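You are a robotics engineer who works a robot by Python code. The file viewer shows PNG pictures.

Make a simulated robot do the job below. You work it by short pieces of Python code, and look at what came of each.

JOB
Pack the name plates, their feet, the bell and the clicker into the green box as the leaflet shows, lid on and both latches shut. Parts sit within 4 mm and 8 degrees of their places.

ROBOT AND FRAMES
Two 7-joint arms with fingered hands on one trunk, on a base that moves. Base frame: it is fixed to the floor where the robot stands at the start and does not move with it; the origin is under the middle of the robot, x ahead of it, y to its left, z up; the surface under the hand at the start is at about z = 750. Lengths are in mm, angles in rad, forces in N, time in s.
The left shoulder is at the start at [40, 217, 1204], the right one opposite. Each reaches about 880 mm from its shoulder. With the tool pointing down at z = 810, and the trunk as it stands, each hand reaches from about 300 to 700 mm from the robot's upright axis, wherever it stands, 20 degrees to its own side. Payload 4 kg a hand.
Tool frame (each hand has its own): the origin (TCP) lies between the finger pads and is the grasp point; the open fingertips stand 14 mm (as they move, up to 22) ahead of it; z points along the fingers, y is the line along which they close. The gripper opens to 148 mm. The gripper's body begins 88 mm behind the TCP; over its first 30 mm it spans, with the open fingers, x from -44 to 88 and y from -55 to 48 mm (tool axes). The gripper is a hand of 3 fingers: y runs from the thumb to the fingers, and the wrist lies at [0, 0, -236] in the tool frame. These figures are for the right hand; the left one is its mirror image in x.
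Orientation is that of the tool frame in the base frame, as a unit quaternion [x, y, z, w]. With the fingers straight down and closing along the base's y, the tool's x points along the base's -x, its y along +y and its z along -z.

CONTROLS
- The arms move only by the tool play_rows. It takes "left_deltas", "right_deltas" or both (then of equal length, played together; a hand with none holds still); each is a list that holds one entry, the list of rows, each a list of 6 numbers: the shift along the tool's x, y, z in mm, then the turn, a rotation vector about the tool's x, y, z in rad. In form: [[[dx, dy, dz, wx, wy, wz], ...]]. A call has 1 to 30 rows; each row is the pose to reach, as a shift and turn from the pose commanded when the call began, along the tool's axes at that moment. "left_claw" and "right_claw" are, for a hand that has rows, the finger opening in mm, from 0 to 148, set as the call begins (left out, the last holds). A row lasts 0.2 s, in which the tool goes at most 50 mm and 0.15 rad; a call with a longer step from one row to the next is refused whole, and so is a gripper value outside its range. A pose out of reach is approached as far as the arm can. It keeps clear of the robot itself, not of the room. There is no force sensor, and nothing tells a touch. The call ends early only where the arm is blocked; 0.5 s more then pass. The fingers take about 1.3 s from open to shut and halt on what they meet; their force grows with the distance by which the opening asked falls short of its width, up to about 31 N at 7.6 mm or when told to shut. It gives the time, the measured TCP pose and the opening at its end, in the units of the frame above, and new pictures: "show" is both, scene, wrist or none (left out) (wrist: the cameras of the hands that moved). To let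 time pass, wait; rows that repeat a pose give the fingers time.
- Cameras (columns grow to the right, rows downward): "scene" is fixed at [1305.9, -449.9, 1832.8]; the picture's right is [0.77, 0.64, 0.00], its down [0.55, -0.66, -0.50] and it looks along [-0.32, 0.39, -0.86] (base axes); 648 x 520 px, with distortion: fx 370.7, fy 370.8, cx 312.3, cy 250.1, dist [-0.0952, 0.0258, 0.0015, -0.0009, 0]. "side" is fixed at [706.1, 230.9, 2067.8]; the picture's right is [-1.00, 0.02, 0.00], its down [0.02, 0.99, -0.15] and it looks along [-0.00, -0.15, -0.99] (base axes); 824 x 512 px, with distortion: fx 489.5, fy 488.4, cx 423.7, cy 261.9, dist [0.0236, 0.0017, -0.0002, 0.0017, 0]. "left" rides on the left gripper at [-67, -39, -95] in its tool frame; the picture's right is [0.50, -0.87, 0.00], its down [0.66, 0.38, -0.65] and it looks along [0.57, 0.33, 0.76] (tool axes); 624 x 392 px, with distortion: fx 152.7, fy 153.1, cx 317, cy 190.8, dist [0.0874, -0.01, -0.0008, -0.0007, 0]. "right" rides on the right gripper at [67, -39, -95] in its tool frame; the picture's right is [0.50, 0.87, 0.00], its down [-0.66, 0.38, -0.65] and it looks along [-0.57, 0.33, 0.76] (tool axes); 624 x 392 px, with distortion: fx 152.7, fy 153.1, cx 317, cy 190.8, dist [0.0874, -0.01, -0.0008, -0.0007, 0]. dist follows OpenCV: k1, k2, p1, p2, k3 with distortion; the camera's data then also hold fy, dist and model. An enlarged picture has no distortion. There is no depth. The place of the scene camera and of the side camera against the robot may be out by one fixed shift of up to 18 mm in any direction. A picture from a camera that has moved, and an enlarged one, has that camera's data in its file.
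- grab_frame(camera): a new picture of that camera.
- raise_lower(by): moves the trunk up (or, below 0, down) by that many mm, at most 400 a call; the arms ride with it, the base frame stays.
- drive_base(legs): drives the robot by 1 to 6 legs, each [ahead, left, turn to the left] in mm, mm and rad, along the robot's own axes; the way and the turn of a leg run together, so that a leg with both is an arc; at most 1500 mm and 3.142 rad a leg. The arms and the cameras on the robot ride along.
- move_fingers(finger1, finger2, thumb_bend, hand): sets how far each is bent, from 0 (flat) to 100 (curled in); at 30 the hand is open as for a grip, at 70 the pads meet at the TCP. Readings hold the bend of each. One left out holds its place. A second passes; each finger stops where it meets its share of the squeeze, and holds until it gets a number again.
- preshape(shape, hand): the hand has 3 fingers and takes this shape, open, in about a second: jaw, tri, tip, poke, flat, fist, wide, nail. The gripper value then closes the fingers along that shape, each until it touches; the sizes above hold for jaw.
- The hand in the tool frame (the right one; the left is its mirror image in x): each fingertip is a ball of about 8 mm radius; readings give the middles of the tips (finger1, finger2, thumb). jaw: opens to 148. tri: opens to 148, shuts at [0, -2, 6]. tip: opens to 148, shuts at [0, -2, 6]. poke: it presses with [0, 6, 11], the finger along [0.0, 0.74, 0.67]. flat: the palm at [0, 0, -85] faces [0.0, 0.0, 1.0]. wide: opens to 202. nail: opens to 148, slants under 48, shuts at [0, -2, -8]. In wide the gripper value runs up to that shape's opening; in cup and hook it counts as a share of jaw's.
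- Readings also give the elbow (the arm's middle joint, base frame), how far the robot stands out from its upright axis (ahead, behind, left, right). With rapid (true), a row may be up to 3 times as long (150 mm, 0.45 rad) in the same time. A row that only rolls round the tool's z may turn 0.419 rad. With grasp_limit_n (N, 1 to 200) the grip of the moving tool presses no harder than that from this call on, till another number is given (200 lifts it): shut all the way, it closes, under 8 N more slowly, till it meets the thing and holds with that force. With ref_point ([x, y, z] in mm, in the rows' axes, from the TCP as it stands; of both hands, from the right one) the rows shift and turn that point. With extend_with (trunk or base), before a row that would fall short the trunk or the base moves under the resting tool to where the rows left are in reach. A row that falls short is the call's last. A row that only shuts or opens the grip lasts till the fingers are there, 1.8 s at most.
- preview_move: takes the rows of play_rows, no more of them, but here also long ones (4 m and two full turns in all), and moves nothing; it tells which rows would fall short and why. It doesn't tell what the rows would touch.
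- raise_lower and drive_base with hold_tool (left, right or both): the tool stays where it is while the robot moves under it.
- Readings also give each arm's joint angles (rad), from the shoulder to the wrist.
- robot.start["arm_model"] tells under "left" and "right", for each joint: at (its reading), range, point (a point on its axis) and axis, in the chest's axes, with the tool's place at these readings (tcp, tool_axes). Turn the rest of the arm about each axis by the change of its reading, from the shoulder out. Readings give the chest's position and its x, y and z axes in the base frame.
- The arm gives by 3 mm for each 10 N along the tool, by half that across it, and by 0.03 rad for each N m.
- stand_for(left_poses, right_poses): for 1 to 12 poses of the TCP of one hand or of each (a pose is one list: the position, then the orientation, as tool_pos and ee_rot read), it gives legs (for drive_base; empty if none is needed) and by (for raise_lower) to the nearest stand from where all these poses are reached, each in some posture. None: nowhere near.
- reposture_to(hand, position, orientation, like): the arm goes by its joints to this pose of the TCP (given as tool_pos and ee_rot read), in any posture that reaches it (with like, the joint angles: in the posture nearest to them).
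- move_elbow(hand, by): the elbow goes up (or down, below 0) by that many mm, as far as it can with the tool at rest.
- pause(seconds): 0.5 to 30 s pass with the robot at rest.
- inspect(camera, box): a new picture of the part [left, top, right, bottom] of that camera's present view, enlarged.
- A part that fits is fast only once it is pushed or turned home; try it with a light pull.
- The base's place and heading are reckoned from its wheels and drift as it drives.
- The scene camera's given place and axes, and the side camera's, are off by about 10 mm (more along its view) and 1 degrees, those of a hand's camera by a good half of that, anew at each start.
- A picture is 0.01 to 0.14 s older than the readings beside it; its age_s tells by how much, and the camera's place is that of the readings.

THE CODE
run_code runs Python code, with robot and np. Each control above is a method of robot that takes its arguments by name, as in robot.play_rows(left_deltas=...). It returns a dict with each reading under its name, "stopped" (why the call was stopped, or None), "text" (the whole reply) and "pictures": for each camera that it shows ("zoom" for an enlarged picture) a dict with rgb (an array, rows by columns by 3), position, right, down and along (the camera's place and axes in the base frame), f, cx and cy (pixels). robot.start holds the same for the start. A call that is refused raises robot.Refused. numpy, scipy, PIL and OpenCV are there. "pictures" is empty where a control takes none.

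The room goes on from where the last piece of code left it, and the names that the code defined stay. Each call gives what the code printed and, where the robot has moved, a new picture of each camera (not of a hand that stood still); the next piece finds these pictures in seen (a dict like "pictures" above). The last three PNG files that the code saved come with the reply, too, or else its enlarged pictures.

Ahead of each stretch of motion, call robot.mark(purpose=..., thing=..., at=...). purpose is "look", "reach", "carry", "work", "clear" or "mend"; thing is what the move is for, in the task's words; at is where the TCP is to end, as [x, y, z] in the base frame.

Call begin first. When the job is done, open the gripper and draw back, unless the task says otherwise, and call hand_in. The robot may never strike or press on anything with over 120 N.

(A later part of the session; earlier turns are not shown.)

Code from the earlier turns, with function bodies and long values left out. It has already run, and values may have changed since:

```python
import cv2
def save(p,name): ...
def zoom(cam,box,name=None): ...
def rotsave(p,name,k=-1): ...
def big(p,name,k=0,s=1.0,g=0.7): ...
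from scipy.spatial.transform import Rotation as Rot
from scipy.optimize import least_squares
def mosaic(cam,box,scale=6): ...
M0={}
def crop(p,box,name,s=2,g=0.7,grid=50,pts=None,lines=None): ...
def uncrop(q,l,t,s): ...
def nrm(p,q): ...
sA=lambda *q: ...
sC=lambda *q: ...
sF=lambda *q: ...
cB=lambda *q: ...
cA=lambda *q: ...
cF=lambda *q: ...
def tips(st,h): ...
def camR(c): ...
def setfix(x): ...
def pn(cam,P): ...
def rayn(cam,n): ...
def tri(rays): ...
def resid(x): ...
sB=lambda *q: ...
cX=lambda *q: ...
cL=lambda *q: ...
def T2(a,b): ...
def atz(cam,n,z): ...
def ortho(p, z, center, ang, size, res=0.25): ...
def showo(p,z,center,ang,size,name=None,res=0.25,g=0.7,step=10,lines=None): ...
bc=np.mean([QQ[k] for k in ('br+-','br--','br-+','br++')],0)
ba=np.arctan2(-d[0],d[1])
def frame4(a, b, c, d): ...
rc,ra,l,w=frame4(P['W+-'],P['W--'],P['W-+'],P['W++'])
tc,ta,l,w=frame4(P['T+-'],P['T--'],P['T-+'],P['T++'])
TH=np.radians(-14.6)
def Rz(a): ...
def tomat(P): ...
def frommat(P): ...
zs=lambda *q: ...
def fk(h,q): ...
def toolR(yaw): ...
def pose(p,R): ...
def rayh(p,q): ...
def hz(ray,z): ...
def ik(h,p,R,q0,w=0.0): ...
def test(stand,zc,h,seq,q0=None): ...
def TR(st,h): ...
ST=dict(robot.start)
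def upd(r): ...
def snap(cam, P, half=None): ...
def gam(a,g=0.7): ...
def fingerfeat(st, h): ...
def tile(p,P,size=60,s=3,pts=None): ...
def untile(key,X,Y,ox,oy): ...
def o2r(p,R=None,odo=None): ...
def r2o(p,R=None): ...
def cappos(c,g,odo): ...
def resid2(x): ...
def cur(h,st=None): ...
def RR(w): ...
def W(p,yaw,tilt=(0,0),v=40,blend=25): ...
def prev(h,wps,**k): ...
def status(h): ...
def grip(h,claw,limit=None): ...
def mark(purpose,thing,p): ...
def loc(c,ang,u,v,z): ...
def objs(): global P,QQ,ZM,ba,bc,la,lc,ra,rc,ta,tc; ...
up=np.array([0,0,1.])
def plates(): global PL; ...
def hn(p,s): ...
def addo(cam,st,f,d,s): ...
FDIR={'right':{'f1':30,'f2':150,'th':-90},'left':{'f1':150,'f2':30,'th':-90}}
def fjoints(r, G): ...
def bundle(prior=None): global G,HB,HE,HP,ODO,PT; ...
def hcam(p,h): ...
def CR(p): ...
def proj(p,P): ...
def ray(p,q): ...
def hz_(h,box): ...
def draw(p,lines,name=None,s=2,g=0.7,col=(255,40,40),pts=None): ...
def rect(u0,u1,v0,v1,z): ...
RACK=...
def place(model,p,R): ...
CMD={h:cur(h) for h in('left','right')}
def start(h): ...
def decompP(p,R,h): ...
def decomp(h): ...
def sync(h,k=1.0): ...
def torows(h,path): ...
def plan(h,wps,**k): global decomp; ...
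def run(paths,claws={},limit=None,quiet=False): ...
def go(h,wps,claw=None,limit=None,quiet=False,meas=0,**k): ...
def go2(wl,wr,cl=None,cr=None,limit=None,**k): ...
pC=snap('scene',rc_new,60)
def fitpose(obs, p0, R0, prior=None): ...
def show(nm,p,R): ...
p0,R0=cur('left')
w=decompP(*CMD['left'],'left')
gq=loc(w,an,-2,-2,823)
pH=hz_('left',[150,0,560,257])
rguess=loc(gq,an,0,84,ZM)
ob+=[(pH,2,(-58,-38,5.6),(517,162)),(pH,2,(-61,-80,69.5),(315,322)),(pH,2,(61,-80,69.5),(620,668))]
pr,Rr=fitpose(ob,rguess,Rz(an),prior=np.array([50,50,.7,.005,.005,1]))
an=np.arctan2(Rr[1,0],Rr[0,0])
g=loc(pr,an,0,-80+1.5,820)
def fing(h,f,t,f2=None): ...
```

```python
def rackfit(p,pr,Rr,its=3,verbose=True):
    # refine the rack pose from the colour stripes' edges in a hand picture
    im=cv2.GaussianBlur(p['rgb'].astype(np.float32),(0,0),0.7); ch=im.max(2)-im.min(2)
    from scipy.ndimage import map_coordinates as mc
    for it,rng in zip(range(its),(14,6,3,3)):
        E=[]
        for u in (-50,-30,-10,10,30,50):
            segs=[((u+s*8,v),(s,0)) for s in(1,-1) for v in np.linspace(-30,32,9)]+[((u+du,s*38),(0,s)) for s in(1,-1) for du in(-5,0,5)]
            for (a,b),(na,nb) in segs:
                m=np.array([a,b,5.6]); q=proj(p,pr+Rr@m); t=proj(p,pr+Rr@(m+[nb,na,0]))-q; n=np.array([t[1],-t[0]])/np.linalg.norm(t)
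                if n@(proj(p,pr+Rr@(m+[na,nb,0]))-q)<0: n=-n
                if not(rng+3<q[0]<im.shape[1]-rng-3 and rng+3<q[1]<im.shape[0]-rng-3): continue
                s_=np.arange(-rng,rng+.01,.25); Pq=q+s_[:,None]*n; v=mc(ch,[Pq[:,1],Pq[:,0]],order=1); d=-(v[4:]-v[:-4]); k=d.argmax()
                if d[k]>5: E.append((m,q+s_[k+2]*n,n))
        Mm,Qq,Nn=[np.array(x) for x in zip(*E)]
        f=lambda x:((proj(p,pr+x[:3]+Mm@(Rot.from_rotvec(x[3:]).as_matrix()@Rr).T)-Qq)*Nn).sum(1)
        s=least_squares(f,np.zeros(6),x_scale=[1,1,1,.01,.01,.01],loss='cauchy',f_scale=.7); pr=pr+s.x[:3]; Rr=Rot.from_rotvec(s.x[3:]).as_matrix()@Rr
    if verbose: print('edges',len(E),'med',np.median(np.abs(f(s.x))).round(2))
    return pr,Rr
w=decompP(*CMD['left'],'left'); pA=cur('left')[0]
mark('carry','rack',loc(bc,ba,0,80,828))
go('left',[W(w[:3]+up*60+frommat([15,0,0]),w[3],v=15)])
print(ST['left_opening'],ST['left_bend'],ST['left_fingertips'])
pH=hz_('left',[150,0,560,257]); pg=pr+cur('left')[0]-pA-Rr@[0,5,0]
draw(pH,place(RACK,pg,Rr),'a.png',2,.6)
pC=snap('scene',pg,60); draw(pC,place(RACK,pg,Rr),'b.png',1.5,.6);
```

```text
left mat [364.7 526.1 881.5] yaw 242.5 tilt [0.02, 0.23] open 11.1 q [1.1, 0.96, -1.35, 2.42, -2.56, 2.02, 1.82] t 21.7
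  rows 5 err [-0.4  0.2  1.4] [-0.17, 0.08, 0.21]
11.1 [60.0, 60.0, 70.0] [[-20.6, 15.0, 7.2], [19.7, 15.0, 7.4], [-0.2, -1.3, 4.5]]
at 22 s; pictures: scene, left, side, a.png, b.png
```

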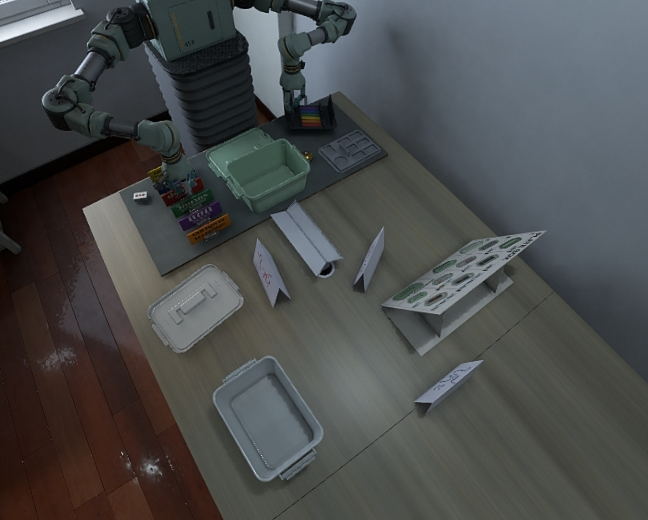

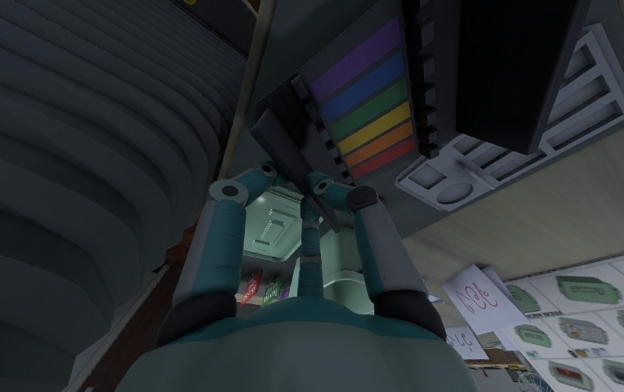

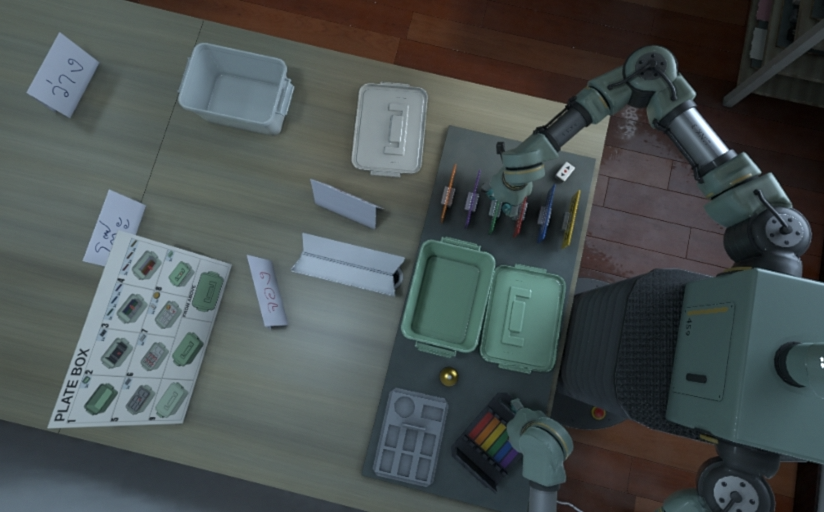

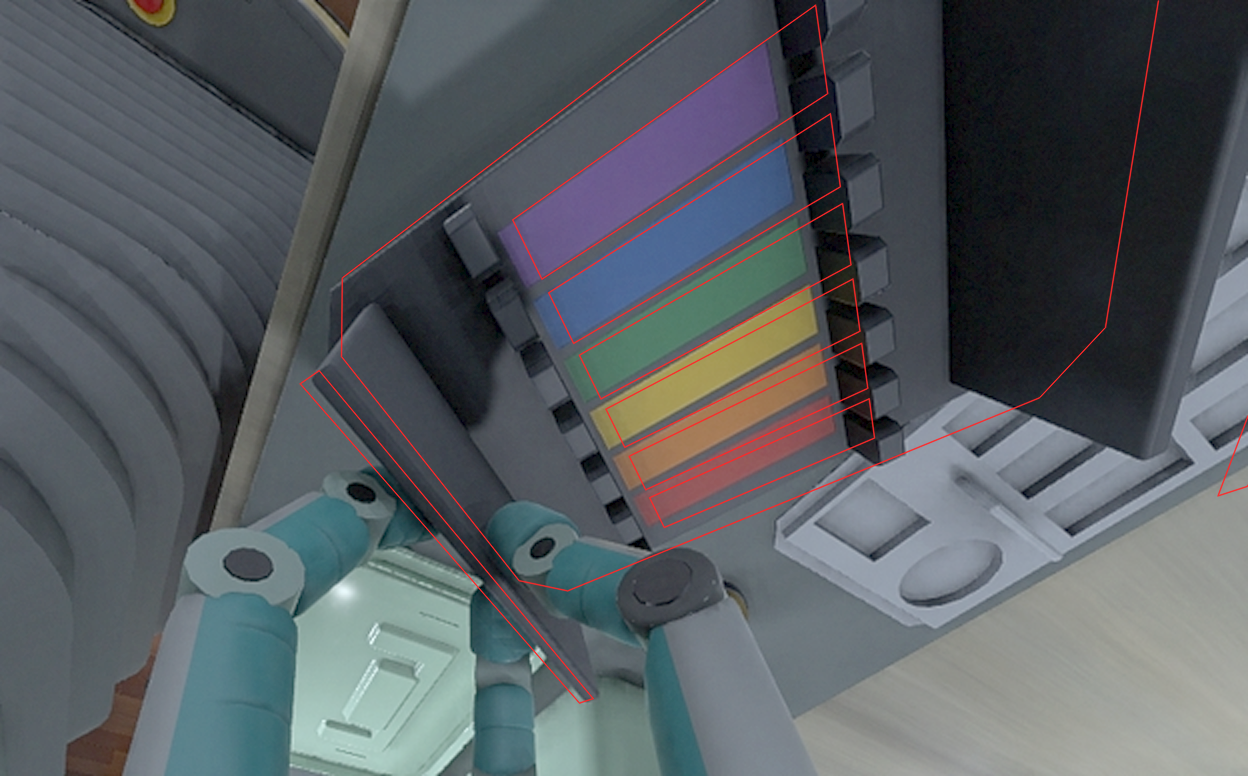

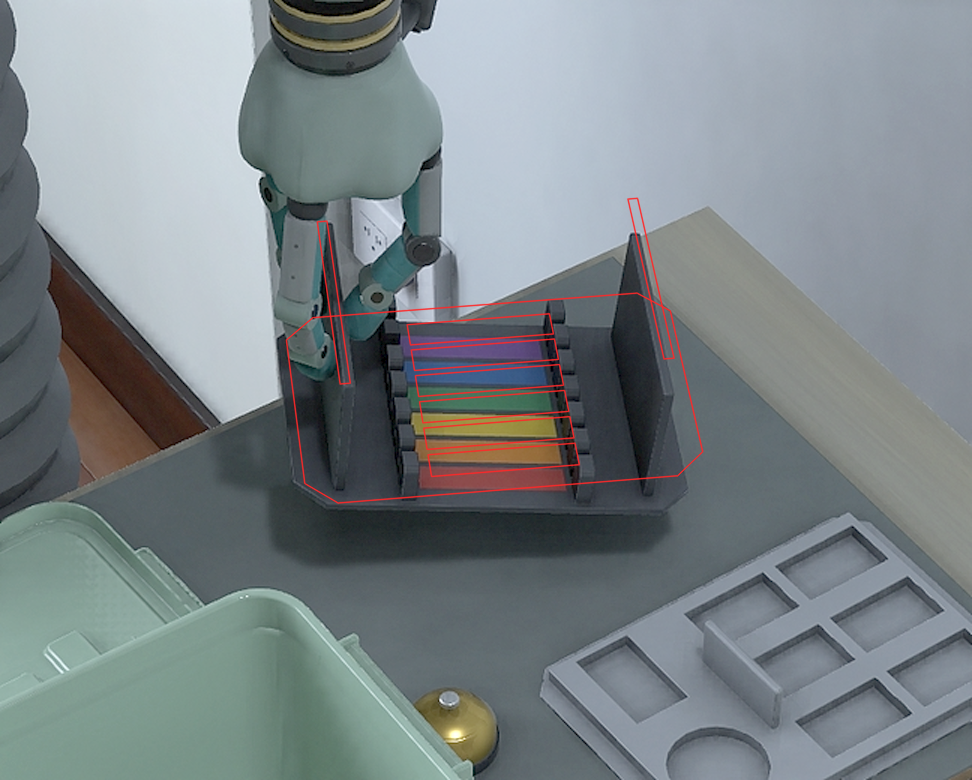

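```python
ob=[(pH,2,(u,38,5.6),q) for u,q in [(-58,(766,44)),(-42,(778,119)),(-38,(781,137)),(-22,(793,202)),(-18,(796,217)),(-2,(805,273)),(2,(808,286)),(18,(817,333)),(22,(819,344)),(38,(826,387)),(58,(833,432))]]
ob+=[(pH,2,(-58,-38,5.6),(499,233)),(pH,2,(61,80,69.5),(1152,456))]
ob+=[(pC,1.5,m,q) for m,q in [((58,38,5.6),(566,491)),((61,-80,69.5),(350,385)),((61,80,69.5),(668,396)),((-61,80,69.5),(636,235)),((-61,-80,69.5),(329,223))]]
pr,Rr=fitpose(ob,pg,Rr); show('rack',pr,Rr)
pr2,Rr2=rackfit(pH,pr,Rr); show('auto',pr2,Rr2)
p0,R0=cur('left'); print('tips in rack frame',[(p0+R0@np.array(t)-pr)@Rr for t in ST['left_fingertips']],'tcp',(p0-pr)@Rr)
print('lowest',min((RACK[-1]-[0,0,4.5])@Rr[2]+pr[2])-ZM)
# knuckle of finger 1: cap centre from both views
ry=[ray(pH,uncrop((248,565),0,0,2)),ray(pC,uncrop((267,190),0,0,1.5))]; print('f1 j2 (two opposite caps)',(tri(ry)-p0)@R0)
for q,qq in [((657,580),(423,248)),((542,547),(376,297))]: print('thumb',(tri([ray(pH,uncrop(q,0,0,2)),ray(pC,uncrop(qq,0,0,1.5))])-p0)@R0)
```

```text
res [0.3 0.8 0.6 0.4 0.3 0.5 0.3 0.1 0.2 0.7 0.6 0.3 1.6 0.4 0.3 0.6 0.7 0.5]
rack mat [396.  584.9 807.9] yaw,pitch(about y),roll(about x) [-27.77, 0.08, -7.27]
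edges 141 med 0.07
auto mat [395.7 585.1 808. ] yaw,pitch(about y),roll(about x) [-27.58, 0.26, -6.51]
tips in rack frame [array([-21. , -89.5,  55.6]), array([ 19.3, -89.2,  55.4]), array([ -0.6, -73.5,  60.3])] tcp [ -0.4 -75.4  64.6]
lowest 37.867684887929386
f1 j2 (two opposite caps) [-46.3  31.3 -33.4]
thumb [ -2.7 -37.5 -30.9]
thumb [ -2.4 -13.3  -5.1]
at 22 s; pictures: none, as the robot has not moved
```

```python
p0,R0=cur('left'); HOLD=((pr-p0)@R0,R0.T@Rr)
def held(h):
    p0,R0=cur(h); return p0+R0@HOLD[0],R0@HOLD[1]
def rrect(a,b,r,z,n=6):
    pts=[]
    for k,(sx,sy) in enumerate([(1,1),(-1,1),(-1,-1),(1,-1)]):
        for t in np.linspace(0,np.pi/2,n)+k*np.pi/2: pts.append([sx*(a-r)+r*np.cos(t),sy*(b-r)+r*np.sin(t),z])
    return np.array(pts+pts[:1])
BOX=[rrect(93.5,124.5,26,116),rrect(88,119,22,120.5),rrect(73.5,105.5,18,5)]+[rect(s*46,s*49.5,t*124,t*138,111.3) for s in(1,-1) for t in(1,-1)]
w=decompP(*CMD['left'],'left'); yb=ba+np.pi/2
A=loc(bc,ba,0,67,990); B=loc(bc,ba,0,67,900)
wps=[W(np.r_[w[:2],985]+frommat([45,-10,0]),w[3]-.25,v=35,blend=50),W(A,yb,v=38,blend=30),W(B,yb,v=22)]
prev('left',wps)
go('left',wps)
pH=hz_('left',[60,0,560,314]); pr,Rr=rackfit(pH,*held('left')); show('rack',pr,Rr); show('exp',*held('left'))
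bp=np.r_[bc[:2],ZM]
draw(pH,place(RACK,pr,Rr)+place(BOX,bp,Rz(ba)),'a.png',2,.7)
pS=snap('side',bc,100); draw(pS,place(RACK,pr,Rr)+place(BOX,bp,Rz(ba)),'b.png',1.6,.7);
```

```text
27 rows: every row is in reach
left fingertips at the last pose, as now bent (base frame): [[682.0, 189.0, 894.0], [643.0, 199.0, 894.0], [658.0, 177.0, 897.0]]
left mat [592.3 345.1 900.7] yaw 90.12 tilt [-0.2, -0.26] open 10.7 q [1.55, 0.26, -1.76, 1.39, -2.06, 1.64, -0.94] t 28.0
  rows 27 err [0.6 1.4 0.7] [0.27, -0.26, -0.2]
edges 141 med 0.05
rack mat [591.9 278.3 826.7] yaw,pitch(about y),roll(about x) [179.81, 0.22, -6.45]
exp mat [591.9 278.2 827.4] yaw,pitch(about y),roll(about x) [179.85, 0.12, -6.99]
at 28 s; pictures: scene, left, side, a.png, b.png
```

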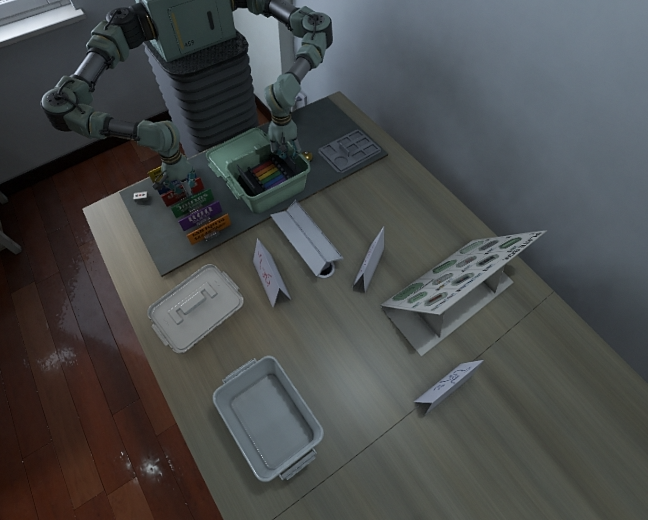

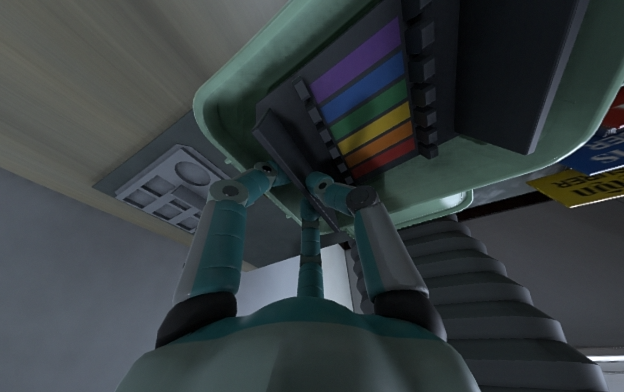

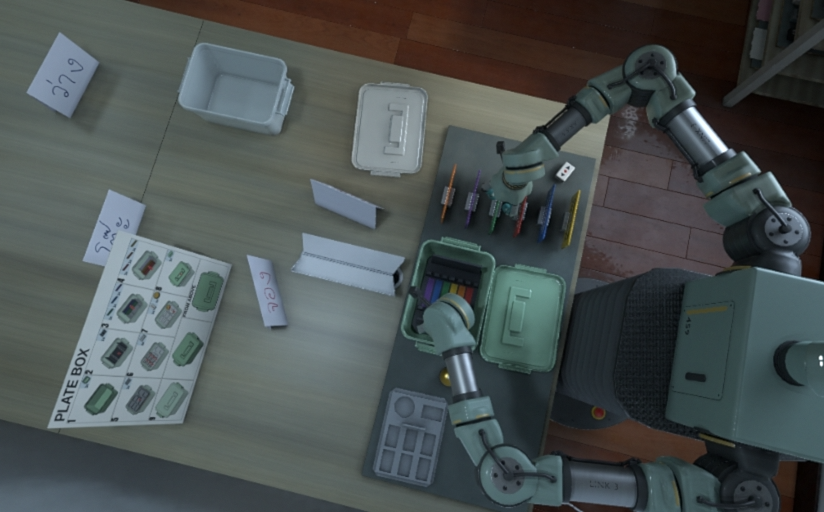

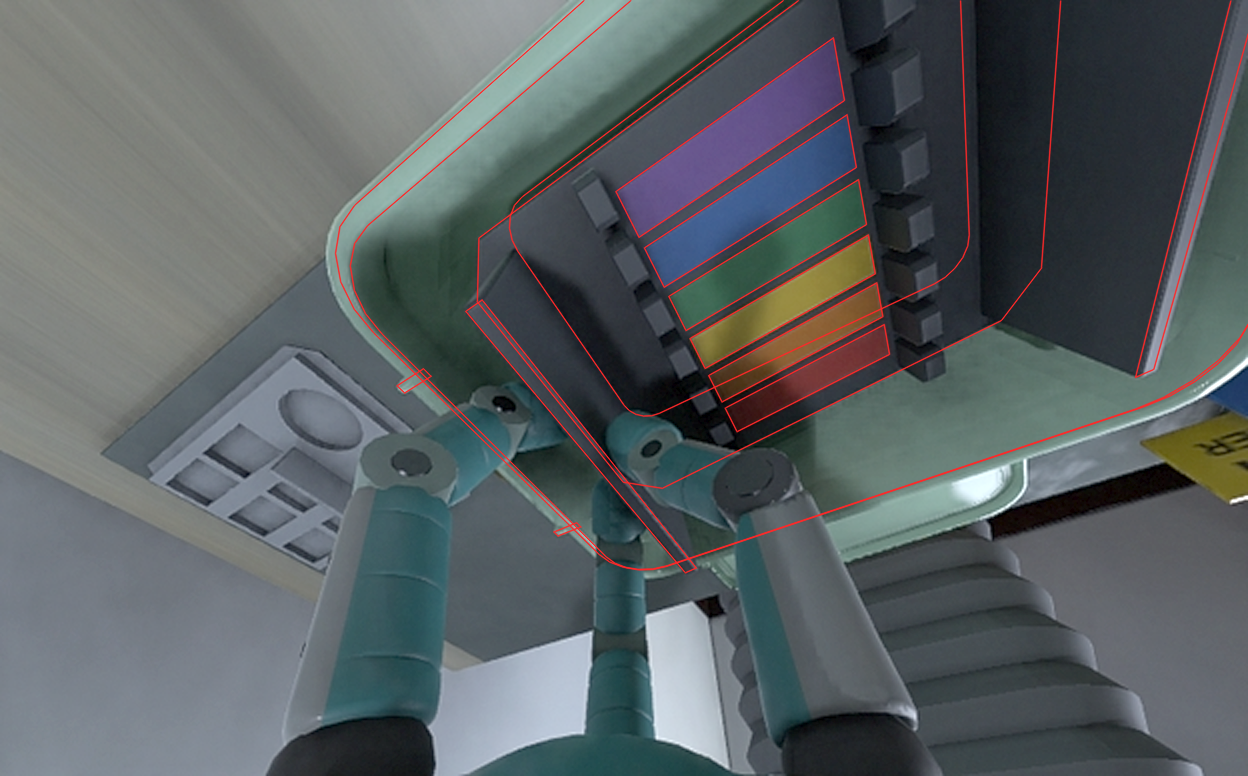

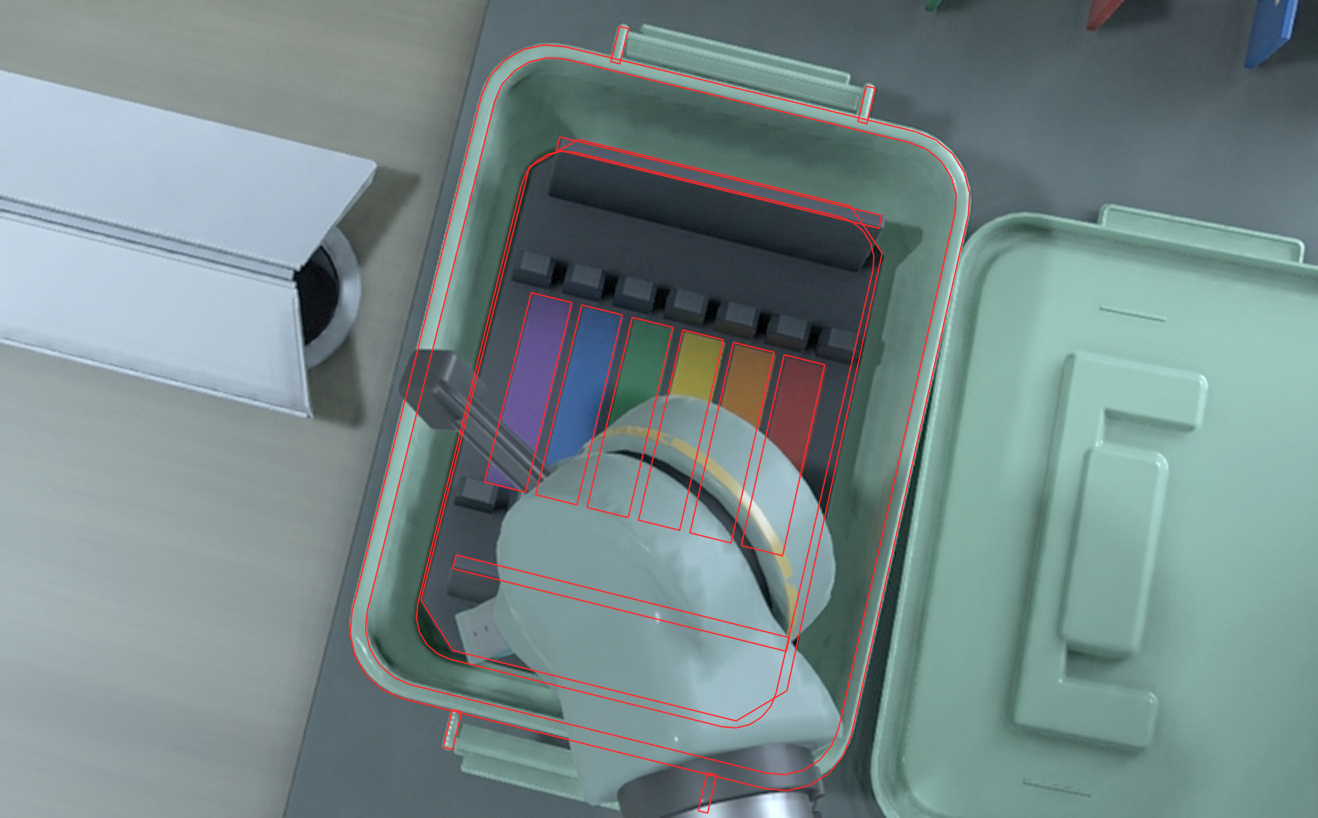

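```python
go('left',[W(loc(bc,ba,0,66.3,846),yb,v=18,blend=6),W(loc(bc,ba,0,74,822.5),yb,v=9)],meas=.6)
pH=hz_('left',[60,0,560,314]); pr,Rr=rackfit(pH,bp+up*2.5,Rz(ba+np.pi)); show('rack',pr,Rr); print(ST['left_fingertips'])
draw(pH,place(RACK,pr,Rr)+place(BOX,bp,Rz(ba)),'a.png',2,.7)
pS=snap('side',bc,100); draw(pS,place(RACK,pr,Rr)+place(BOX,bp,Rz(ba)),'b.png',1.3,.7);
```

```text
left mat [592.3 348.6 823.6] yaw 89.55 tilt [-0.06, -0.47] open 10.4 q [1.41, 0.25, -1.77, 1.31, -2.12, 1.54, -0.94] t 29.8
  rows 7 err [ 0.6 -2.1  1.1] [-0.3, -0.17, -0.44]
edges 129 med 0.23
rack mat [591.9 274.4 759.4] yaw,pitch(about y),roll(about x) [179.68, 0.53, 0.44]
[[-20.4, 13.7, 6.9], [19.7, 15.0, 7.4], [-0.2, -0.5, 4.1]]
at 30 s; pictures: scene, left, side, a.png, b.png
```

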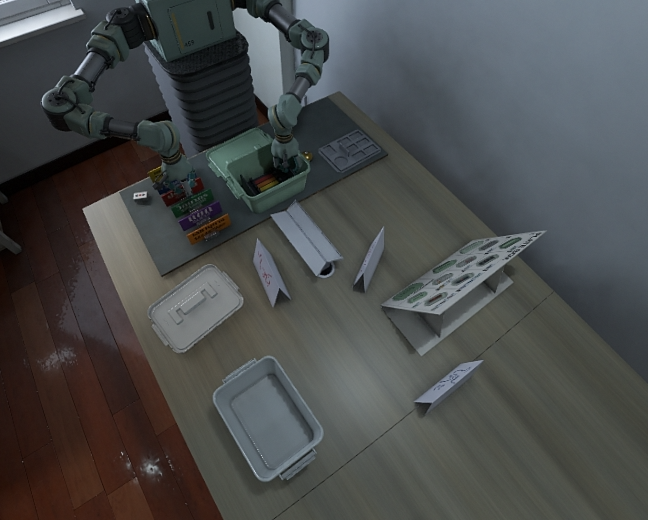

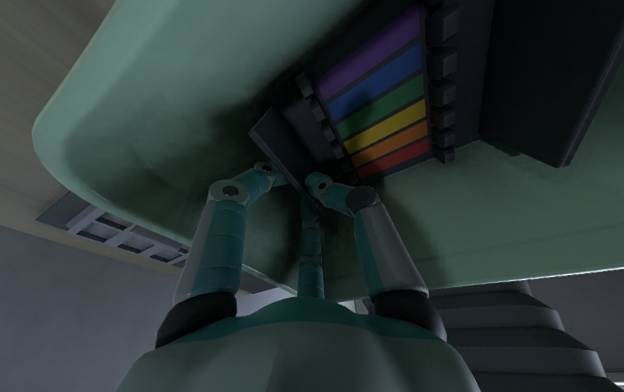

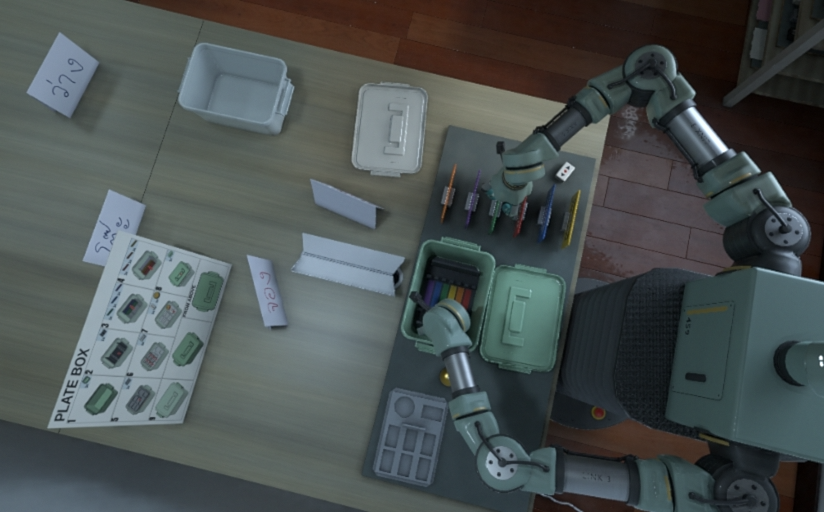

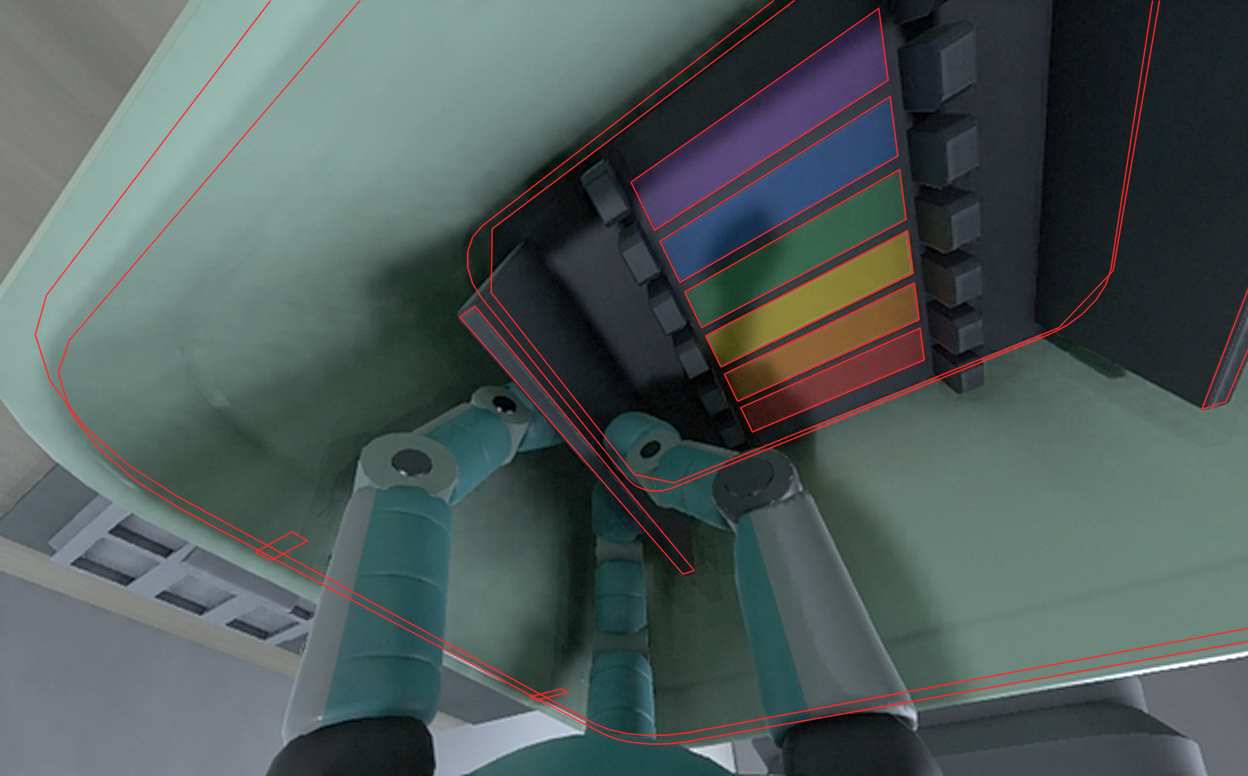

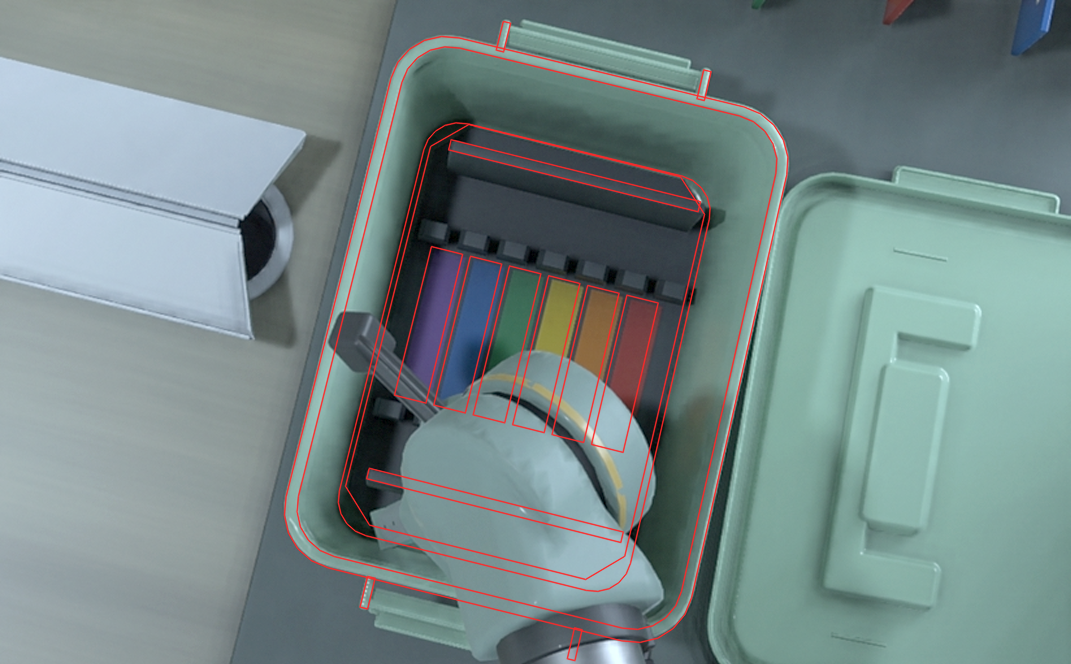

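```python
w=decompP(*CMD['left'],'left')
go('left',[W(w[:3]+frommat([-.3,1.6,0]),w[3],w[4:],v=5)])
fin=loc(tc,ta,0,-27.5,ZM+11+22)
mark('clear','rack',fin+up*110)
grip('left',52)
w=decompP(*CMD['left'],'left')
go('left',[W(np.r_[w[:2],930]+frommat([0,-3,0]),w[3],v=30,blend=30),W(fin+up*130,ta+np.pi/2,v=40)])
pS=snap('side',bc,90); pr,Rr=rackfit(pS,bp+up*2.5,Rz(ba+np.pi)); show('rack',pr,Rr)
showo(pS,765,bc,ba,(200,280),'a.png',res=.25,g=.55);
```

```text
left mat [590.9 351.2 825. ] yaw 89.55 tilt [-0.06, -0.47] open 10.4 q [1.41, 0.25, -1.77, 1.31, -2.12, 1.54, -0.94] t 30.3
  rows 1 err [-0.7 -0.6  2.3] [-0.22, -0.13, -0.33]
open 55.4 bend [55.0, 53.0, 56.0] tips [[-30.0, 18.9, 5.8], [35.6, 19.5, 6.2], [-0.4, -33.7, 5.4]]
left mat [598.9 610.2 918.4] yaw 91.4 tilt [0.1, 0.13] open 50.7 q [1.63, 0.78, -1.83, 1.44, -1.99, 1.63, -1.4] t 35.7
  rows 12 err [ 0.5  0.1 -1.6] [-0.13, 0.13, 0.1]
edges 134 med 0.17
rack mat [590.5 279.9 763.9] yaw,pitch(about y),roll(about x) [179.78, -2.02, -1.32]
at 36 s; pictures: scene, left, side, a.png
```

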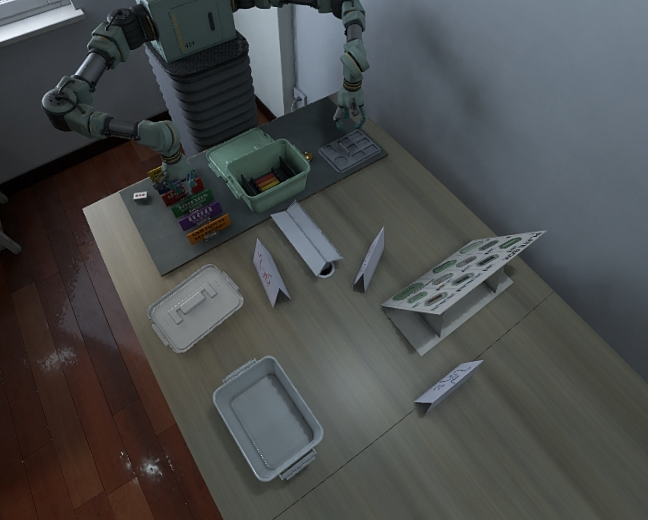

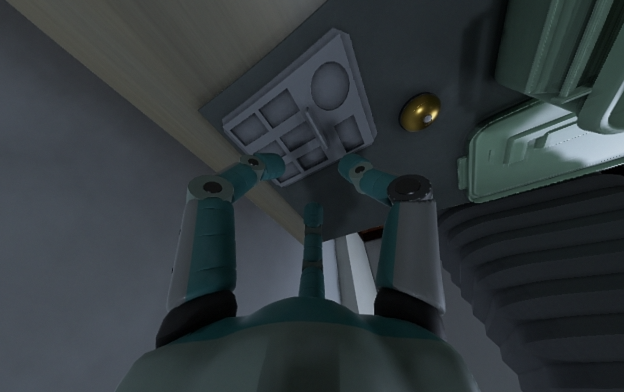

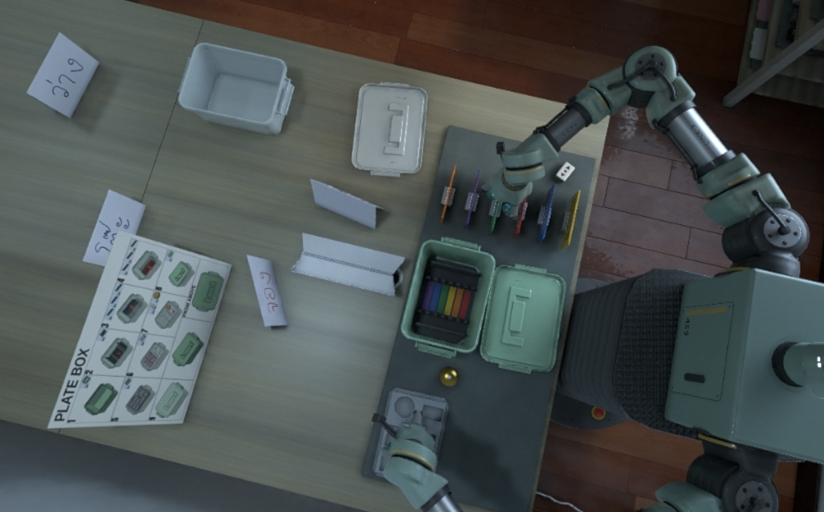

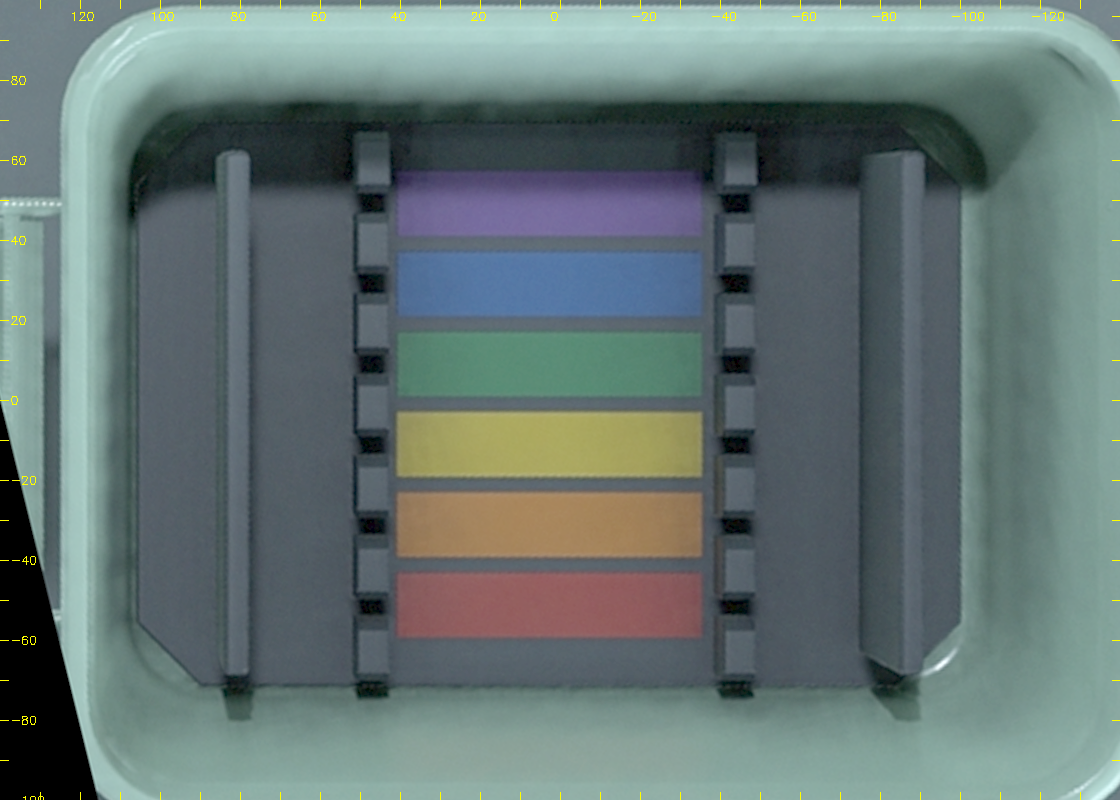

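```python
def reg(pa,pb,z,c,ang,size,maskf,res=.4,init=(0,0,0)):
    # shift (u,v) and turn of the things at height z, from picture pa to pb
    def prep(p):
        a=cv2.cvtColor(ortho(p,z,c,ang,size,res),cv2.COLOR_RGB2GRAY).astype(np.float32); a=np.log(a+8)
        return cv2.GaussianBlur(a,(0,0),1.2)-cv2.GaussianBlur(a,(0,0),5)
    A,B=prep(pa),prep(pb); H,W_=A.shape
    U,V=np.meshgrid((H/2-np.arange(H)-.5)*res,(W_/2-np.arange(W_)-.5)*res,indexing='ij'); m=maskf(U,V)
    from scipy.ndimage import map_coordinates as mc
    u,v,a=U[m][::2],V[m][::2],A[m][::2]
    def f(x):
        uu=u*np.cos(x[2])-v*np.sin(x[2])+x[0]; vv=u*np.sin(x[2])+v*np.cos(x[2])+x[1]
        return mc(B,[H/2-.5-uu/res,W_/2-.5-vv/res],order=1)-a
    best=min(((np.abs(f((init[0]+i,init[1]+j,init[2]))).mean(),i,j) for i in np.arange(-6,6.1,1) for j in np.arange(-6,6.1,1)))
    s=least_squares(f,[init[0]+best[1],init[1]+best[2],init[2]],x_scale=[1,1,.01],diff_step=None,loss='soft_l1',f_scale=.02)
    cc=np.corrcoef(a,f(s.x)+a)[0,1]
    return s.x,cc
bc0,ba0=bc.copy(),ba
def boxnow(p=None,v=True):
    global bc,ba,bp
    p=snap('side',bc,90) if p is None else p
    x,cc=reg(M0['side'],p,872,bc0,ba0,(230,320),lambda U,V:((np.abs(U)>86)&(np.abs(U)<97)&(np.abs(V)<100)&(U>0))|((np.abs(V)>119)&(np.abs(V)<140)&(np.abs(U)<70)))
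    bc=loc(bc0,ba0,x[0],x[1],bc0[2]); ba=ba0+x[2]; bp=np.r_[bc[:2],ZM]
    if v: print('box shift',x[:2],np.degrees(x[2]).round(2),'corr',round(cc,2),'->',tomat(bc))
boxnow(pS)
RK=(loc(bc0,ba0,-0.8,2.8,759.5),ba0+np.radians(-0.1))
print('rack in box',(RK[0]-bc)@Rz(ba))
pL=hz_('left',[440,0,624,140]); 
draw(pL,place(BOX,bp,Rz(ba)),'a.png',2,.6);
```

```text
box shift [0.1 0.2] -0.01 corr 0.54 -> [591.6 276.9 868.3]
rack in box [  -0.9    2.6 -108.8]
at 36 s; pictures: a.png
```

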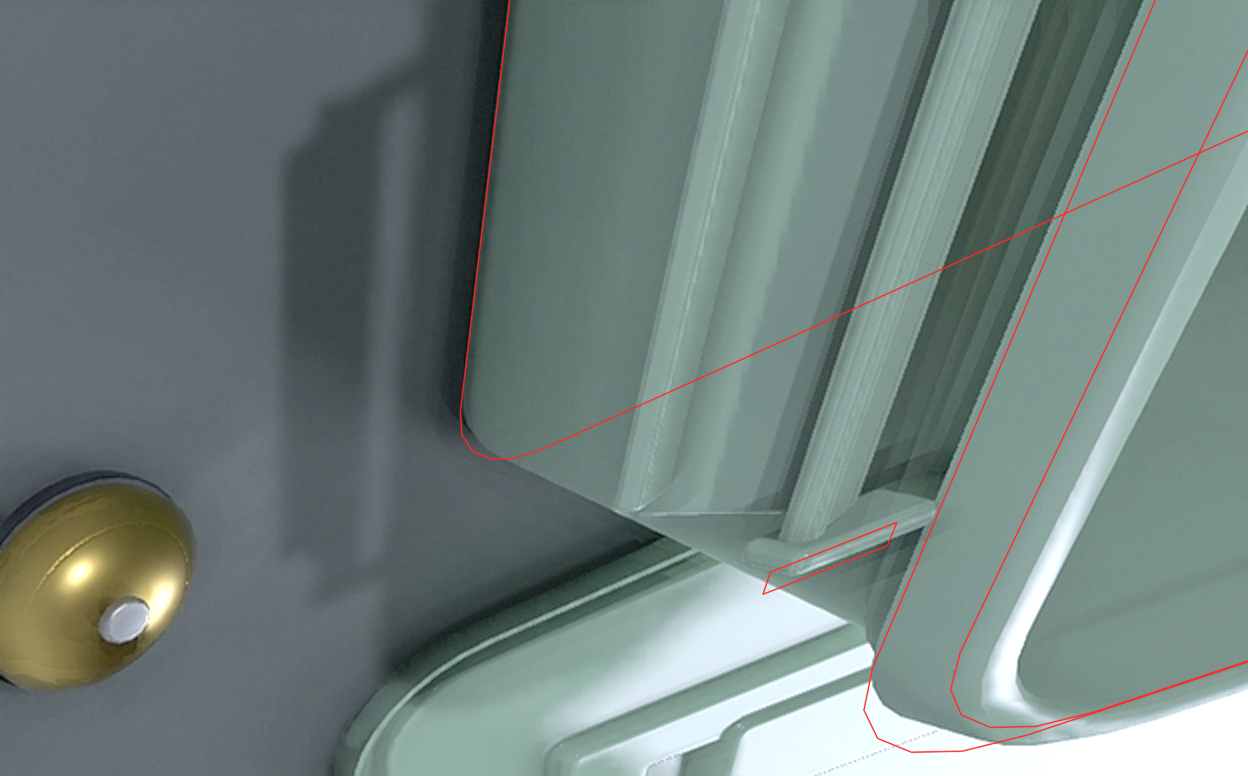

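```python
from scipy.ndimage import map_coordinates as mc
HUE={'red':2,'orange':30,'yellow':55,'green':148,'blue':215,'purple':272}
def huesig(p,col):
    hsv=cv2.cvtColor(cv2.GaussianBlur(p['rgb'],(0,0),0.8).astype(np.float32)/255,cv2.COLOR_RGB2HSV)
    d=(hsv[...,0]-HUE[col]+180)%360-180
    return hsv[...,1]*np.exp(-(d/(16 if col in('orange','yellow','red') else 24))**2)*np.sqrt(hsv[...,2])
def handcaps(h):
    p0,R0=cur(h); caps=[]
    for t,fg in zip(ST[h+'_fingertips'],('f1','f2','th')):
        t=np.array(t); a=np.radians(FDIR[h][fg]); er=np.array([np.cos(a),np.sin(a),0]); r=t@er; j2,j3=fjoints(max(r,8),G); ez=np.array([0,0,1.])
        pts=[t,er*j3[0]+ez*j3[1],er*j2[0]+ez*j2[1],er*38-ez*92]
        for A,B in zip(pts[:-1],pts[1:]):
            for s in np.linspace(0,1,6): caps.append((p0+R0@(A+(B-A)*s),14))
    caps+=[(p0+R0@[0,0,z],r) for z,r in((-115,52),(-160,48),(-200,55),(-250,65))]
    return caps
def occl(p,X,caps):
    C,_=CR(p); d=X-C; L=np.linalg.norm(d,axis=1); d=d/L[:,None]; o=np.zeros(len(X),bool)
    for c,r in caps:
        t=np.clip(d@(c-C),0,L); o|=np.linalg.norm(C+d*t[:,None]-c,axis=1)<r
    return o
def cuboid(a,b,z0,z1):
    return [rect(-a,a,-b,b,z0),rect(-a,a,-b,b,z1)]+[np.array([[s*a,t*b,z0],[s*a,t*b,z1]],float) for s in(1,-1) for t in(1,-1)]
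def silh(p,pos,R,half,zc,step=4):
    C=(CR(p)[0]-pos)@R-[0,0,zc]; out=[]
    for i in range(3):
        j,k=[x for x in range(3) if x!=i]
        for sj in(1,-1):
            for sk in(1,-1):
                if (sj*C[j]>half[j])!=(sk*C[k]>half[k]):
                    n=int(2*half[i]/step)
                    for t in (np.linspace(-half[i]+2.5,half[i]-2.5,n) if n>1 else [0]):
                        m=np.zeros(3); m[i]=t; m[j]=sj*half[j]; m[k]=sk*half[k]; o=np.zeros(3); o[j]=sj; o[k]=sk
                        out.append((m+[0,0,zc],np.eye(3)[i],o))
    return [np.array(x) for x in zip(*out)]
def cubfit(views,pos,R,half,zc,hands,rngs=(6,3,1.5,1),prior=(4,4,3,.1,.15,.1),hide=None,thr=.04,v=True):
    # views: (picture, signal that is high inside the thing); ranges in mm
    caps=sum([handcaps(h) for h in hands],[]); pos0,R0=pos.copy(),R.copy(); prior=np.array(prior)
    for rng in rngs:
        E=[]
        for p,sg in views:
            Mm,T,O=silh(p,pos,R,half,zc); X=pos+Mm@R.T; ok=~occl(p,X,caps)
            if hide is not None: ok&=~hide(p,X)
            q=proj(p,X); t=proj(p,X+T@R.T)-q; n=np.stack([t[:,1],-t[:,0]],1); n/=np.linalg.norm(n,axis=1)[:,None]
            n*=np.sign(((proj(p,X+O@R.T*.5)-q)*n).sum(1))[:,None]
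            dep=(X-CR(p)[0])@CR(p)[1][:,2]; sc=p['f']/dep; H,W_=sg.shape; e=[]
            for i in np.where(ok&(dep>20))[0]:
                r=max(2.5,rng*sc[i])
                if not(r+2<q[i,0]<W_-r-3 and r+2<q[i,1]<H-r-3): continue
                s_=np.arange(-r,r+.01,.25); Pq=q[i]+s_[:,None]*n[i]; val=mc(sg,[Pq[:,1],Pq[:,0]],order=1); d=val[:-8]-val[8:]; k=d.argmax()
                if d[k]>thr and 0<k<len(d)-1: e.append((Mm[i],q[i]+s_[k+4]*n[i],n[i],sc[i]))
            if e: E.append((p,*[np.array(x) for x in zip(*e)]))
        def f(x):
            Rx=R0@Rot.from_rotvec(x[3:]).as_matrix(); px=pos0+R0@x[:3]
            return np.concatenate([((proj(p,px+Mm@Rx.T)-Qq)*Nn).sum(1)/sc/(.3 if 'C' in p else .8) for p,Mm,Qq,Nn,sc in E]+[x/prior])
        s=least_squares(f,np.r_[(pos-pos0)@R0,Rot.from_matrix(R0.T@R).as_rotvec()],x_scale=[1,1,1,.01,.01,.01],loss='cauchy')
        pos=pos0+R0@s.x[:3]; R=R0@Rot.from_rotvec(s.x[3:]).as_matrix()
    if v: print('edges',[len(e[1]) for e in E],'med',np.median(np.abs(f(s.x)[:-6])).round(2))
    return pos,R
PLATE=cuboid(2,75,-60,0)   # origin: middle of the top edge
def platefit(col,pos,R,h='right',cams=(),**k):
    ps=[hz_(h,[120,0,520,251])]+[snap(c,pos-up*30) for c in cams]
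    pos,R=cubfit([(p,huesig(p,col)) for p in ps],pos,R,np.array([2,75,30.]),-30,[h],**k)
    return pos,R,ps
YP=0.7
c,a,_=PL['green']; g=loc(c,a,YP,0,c[2]-2)
mark('reach','green name plate',g)
go('right',[W(g+up*25,a+np.pi,v=20,blend=10),W(g,a+np.pi,v=14)],claw=50,limit=10)
pp,Rp,ps=platefit('green',c,Rz(a),hide=lambda p,X:X[:,2]<ZM+24); show('plate',pp,Rp); show('exp',c,Rz(a))
draw(ps[0],place(PLATE,pp,Rp),'a.png',1.6);
```

```text
right mat [520.5   5.8 823.1] yaw 180.11 tilt [-0.25, 0.05] open 49.5 q [1.39, 0.88, -1.76, 1.76, -2.2, 1.51, 0.48] t 37.1
  rows 4 err [1.5 0.7 0.4] [-0.07, -0.23, 0.11]
edges [59] med 0.36
plate mat [519.7   4.1 825.9] yaw,pitch(about y),roll(about x) [-0.46, 0.26, 0.01]
exp mat [518.3   5.1 824.7] yaw,pitch(about y),roll(about x) [0.18, 0.0, 0.0]
at 37 s; pictures: scene, right, side, a.png
```

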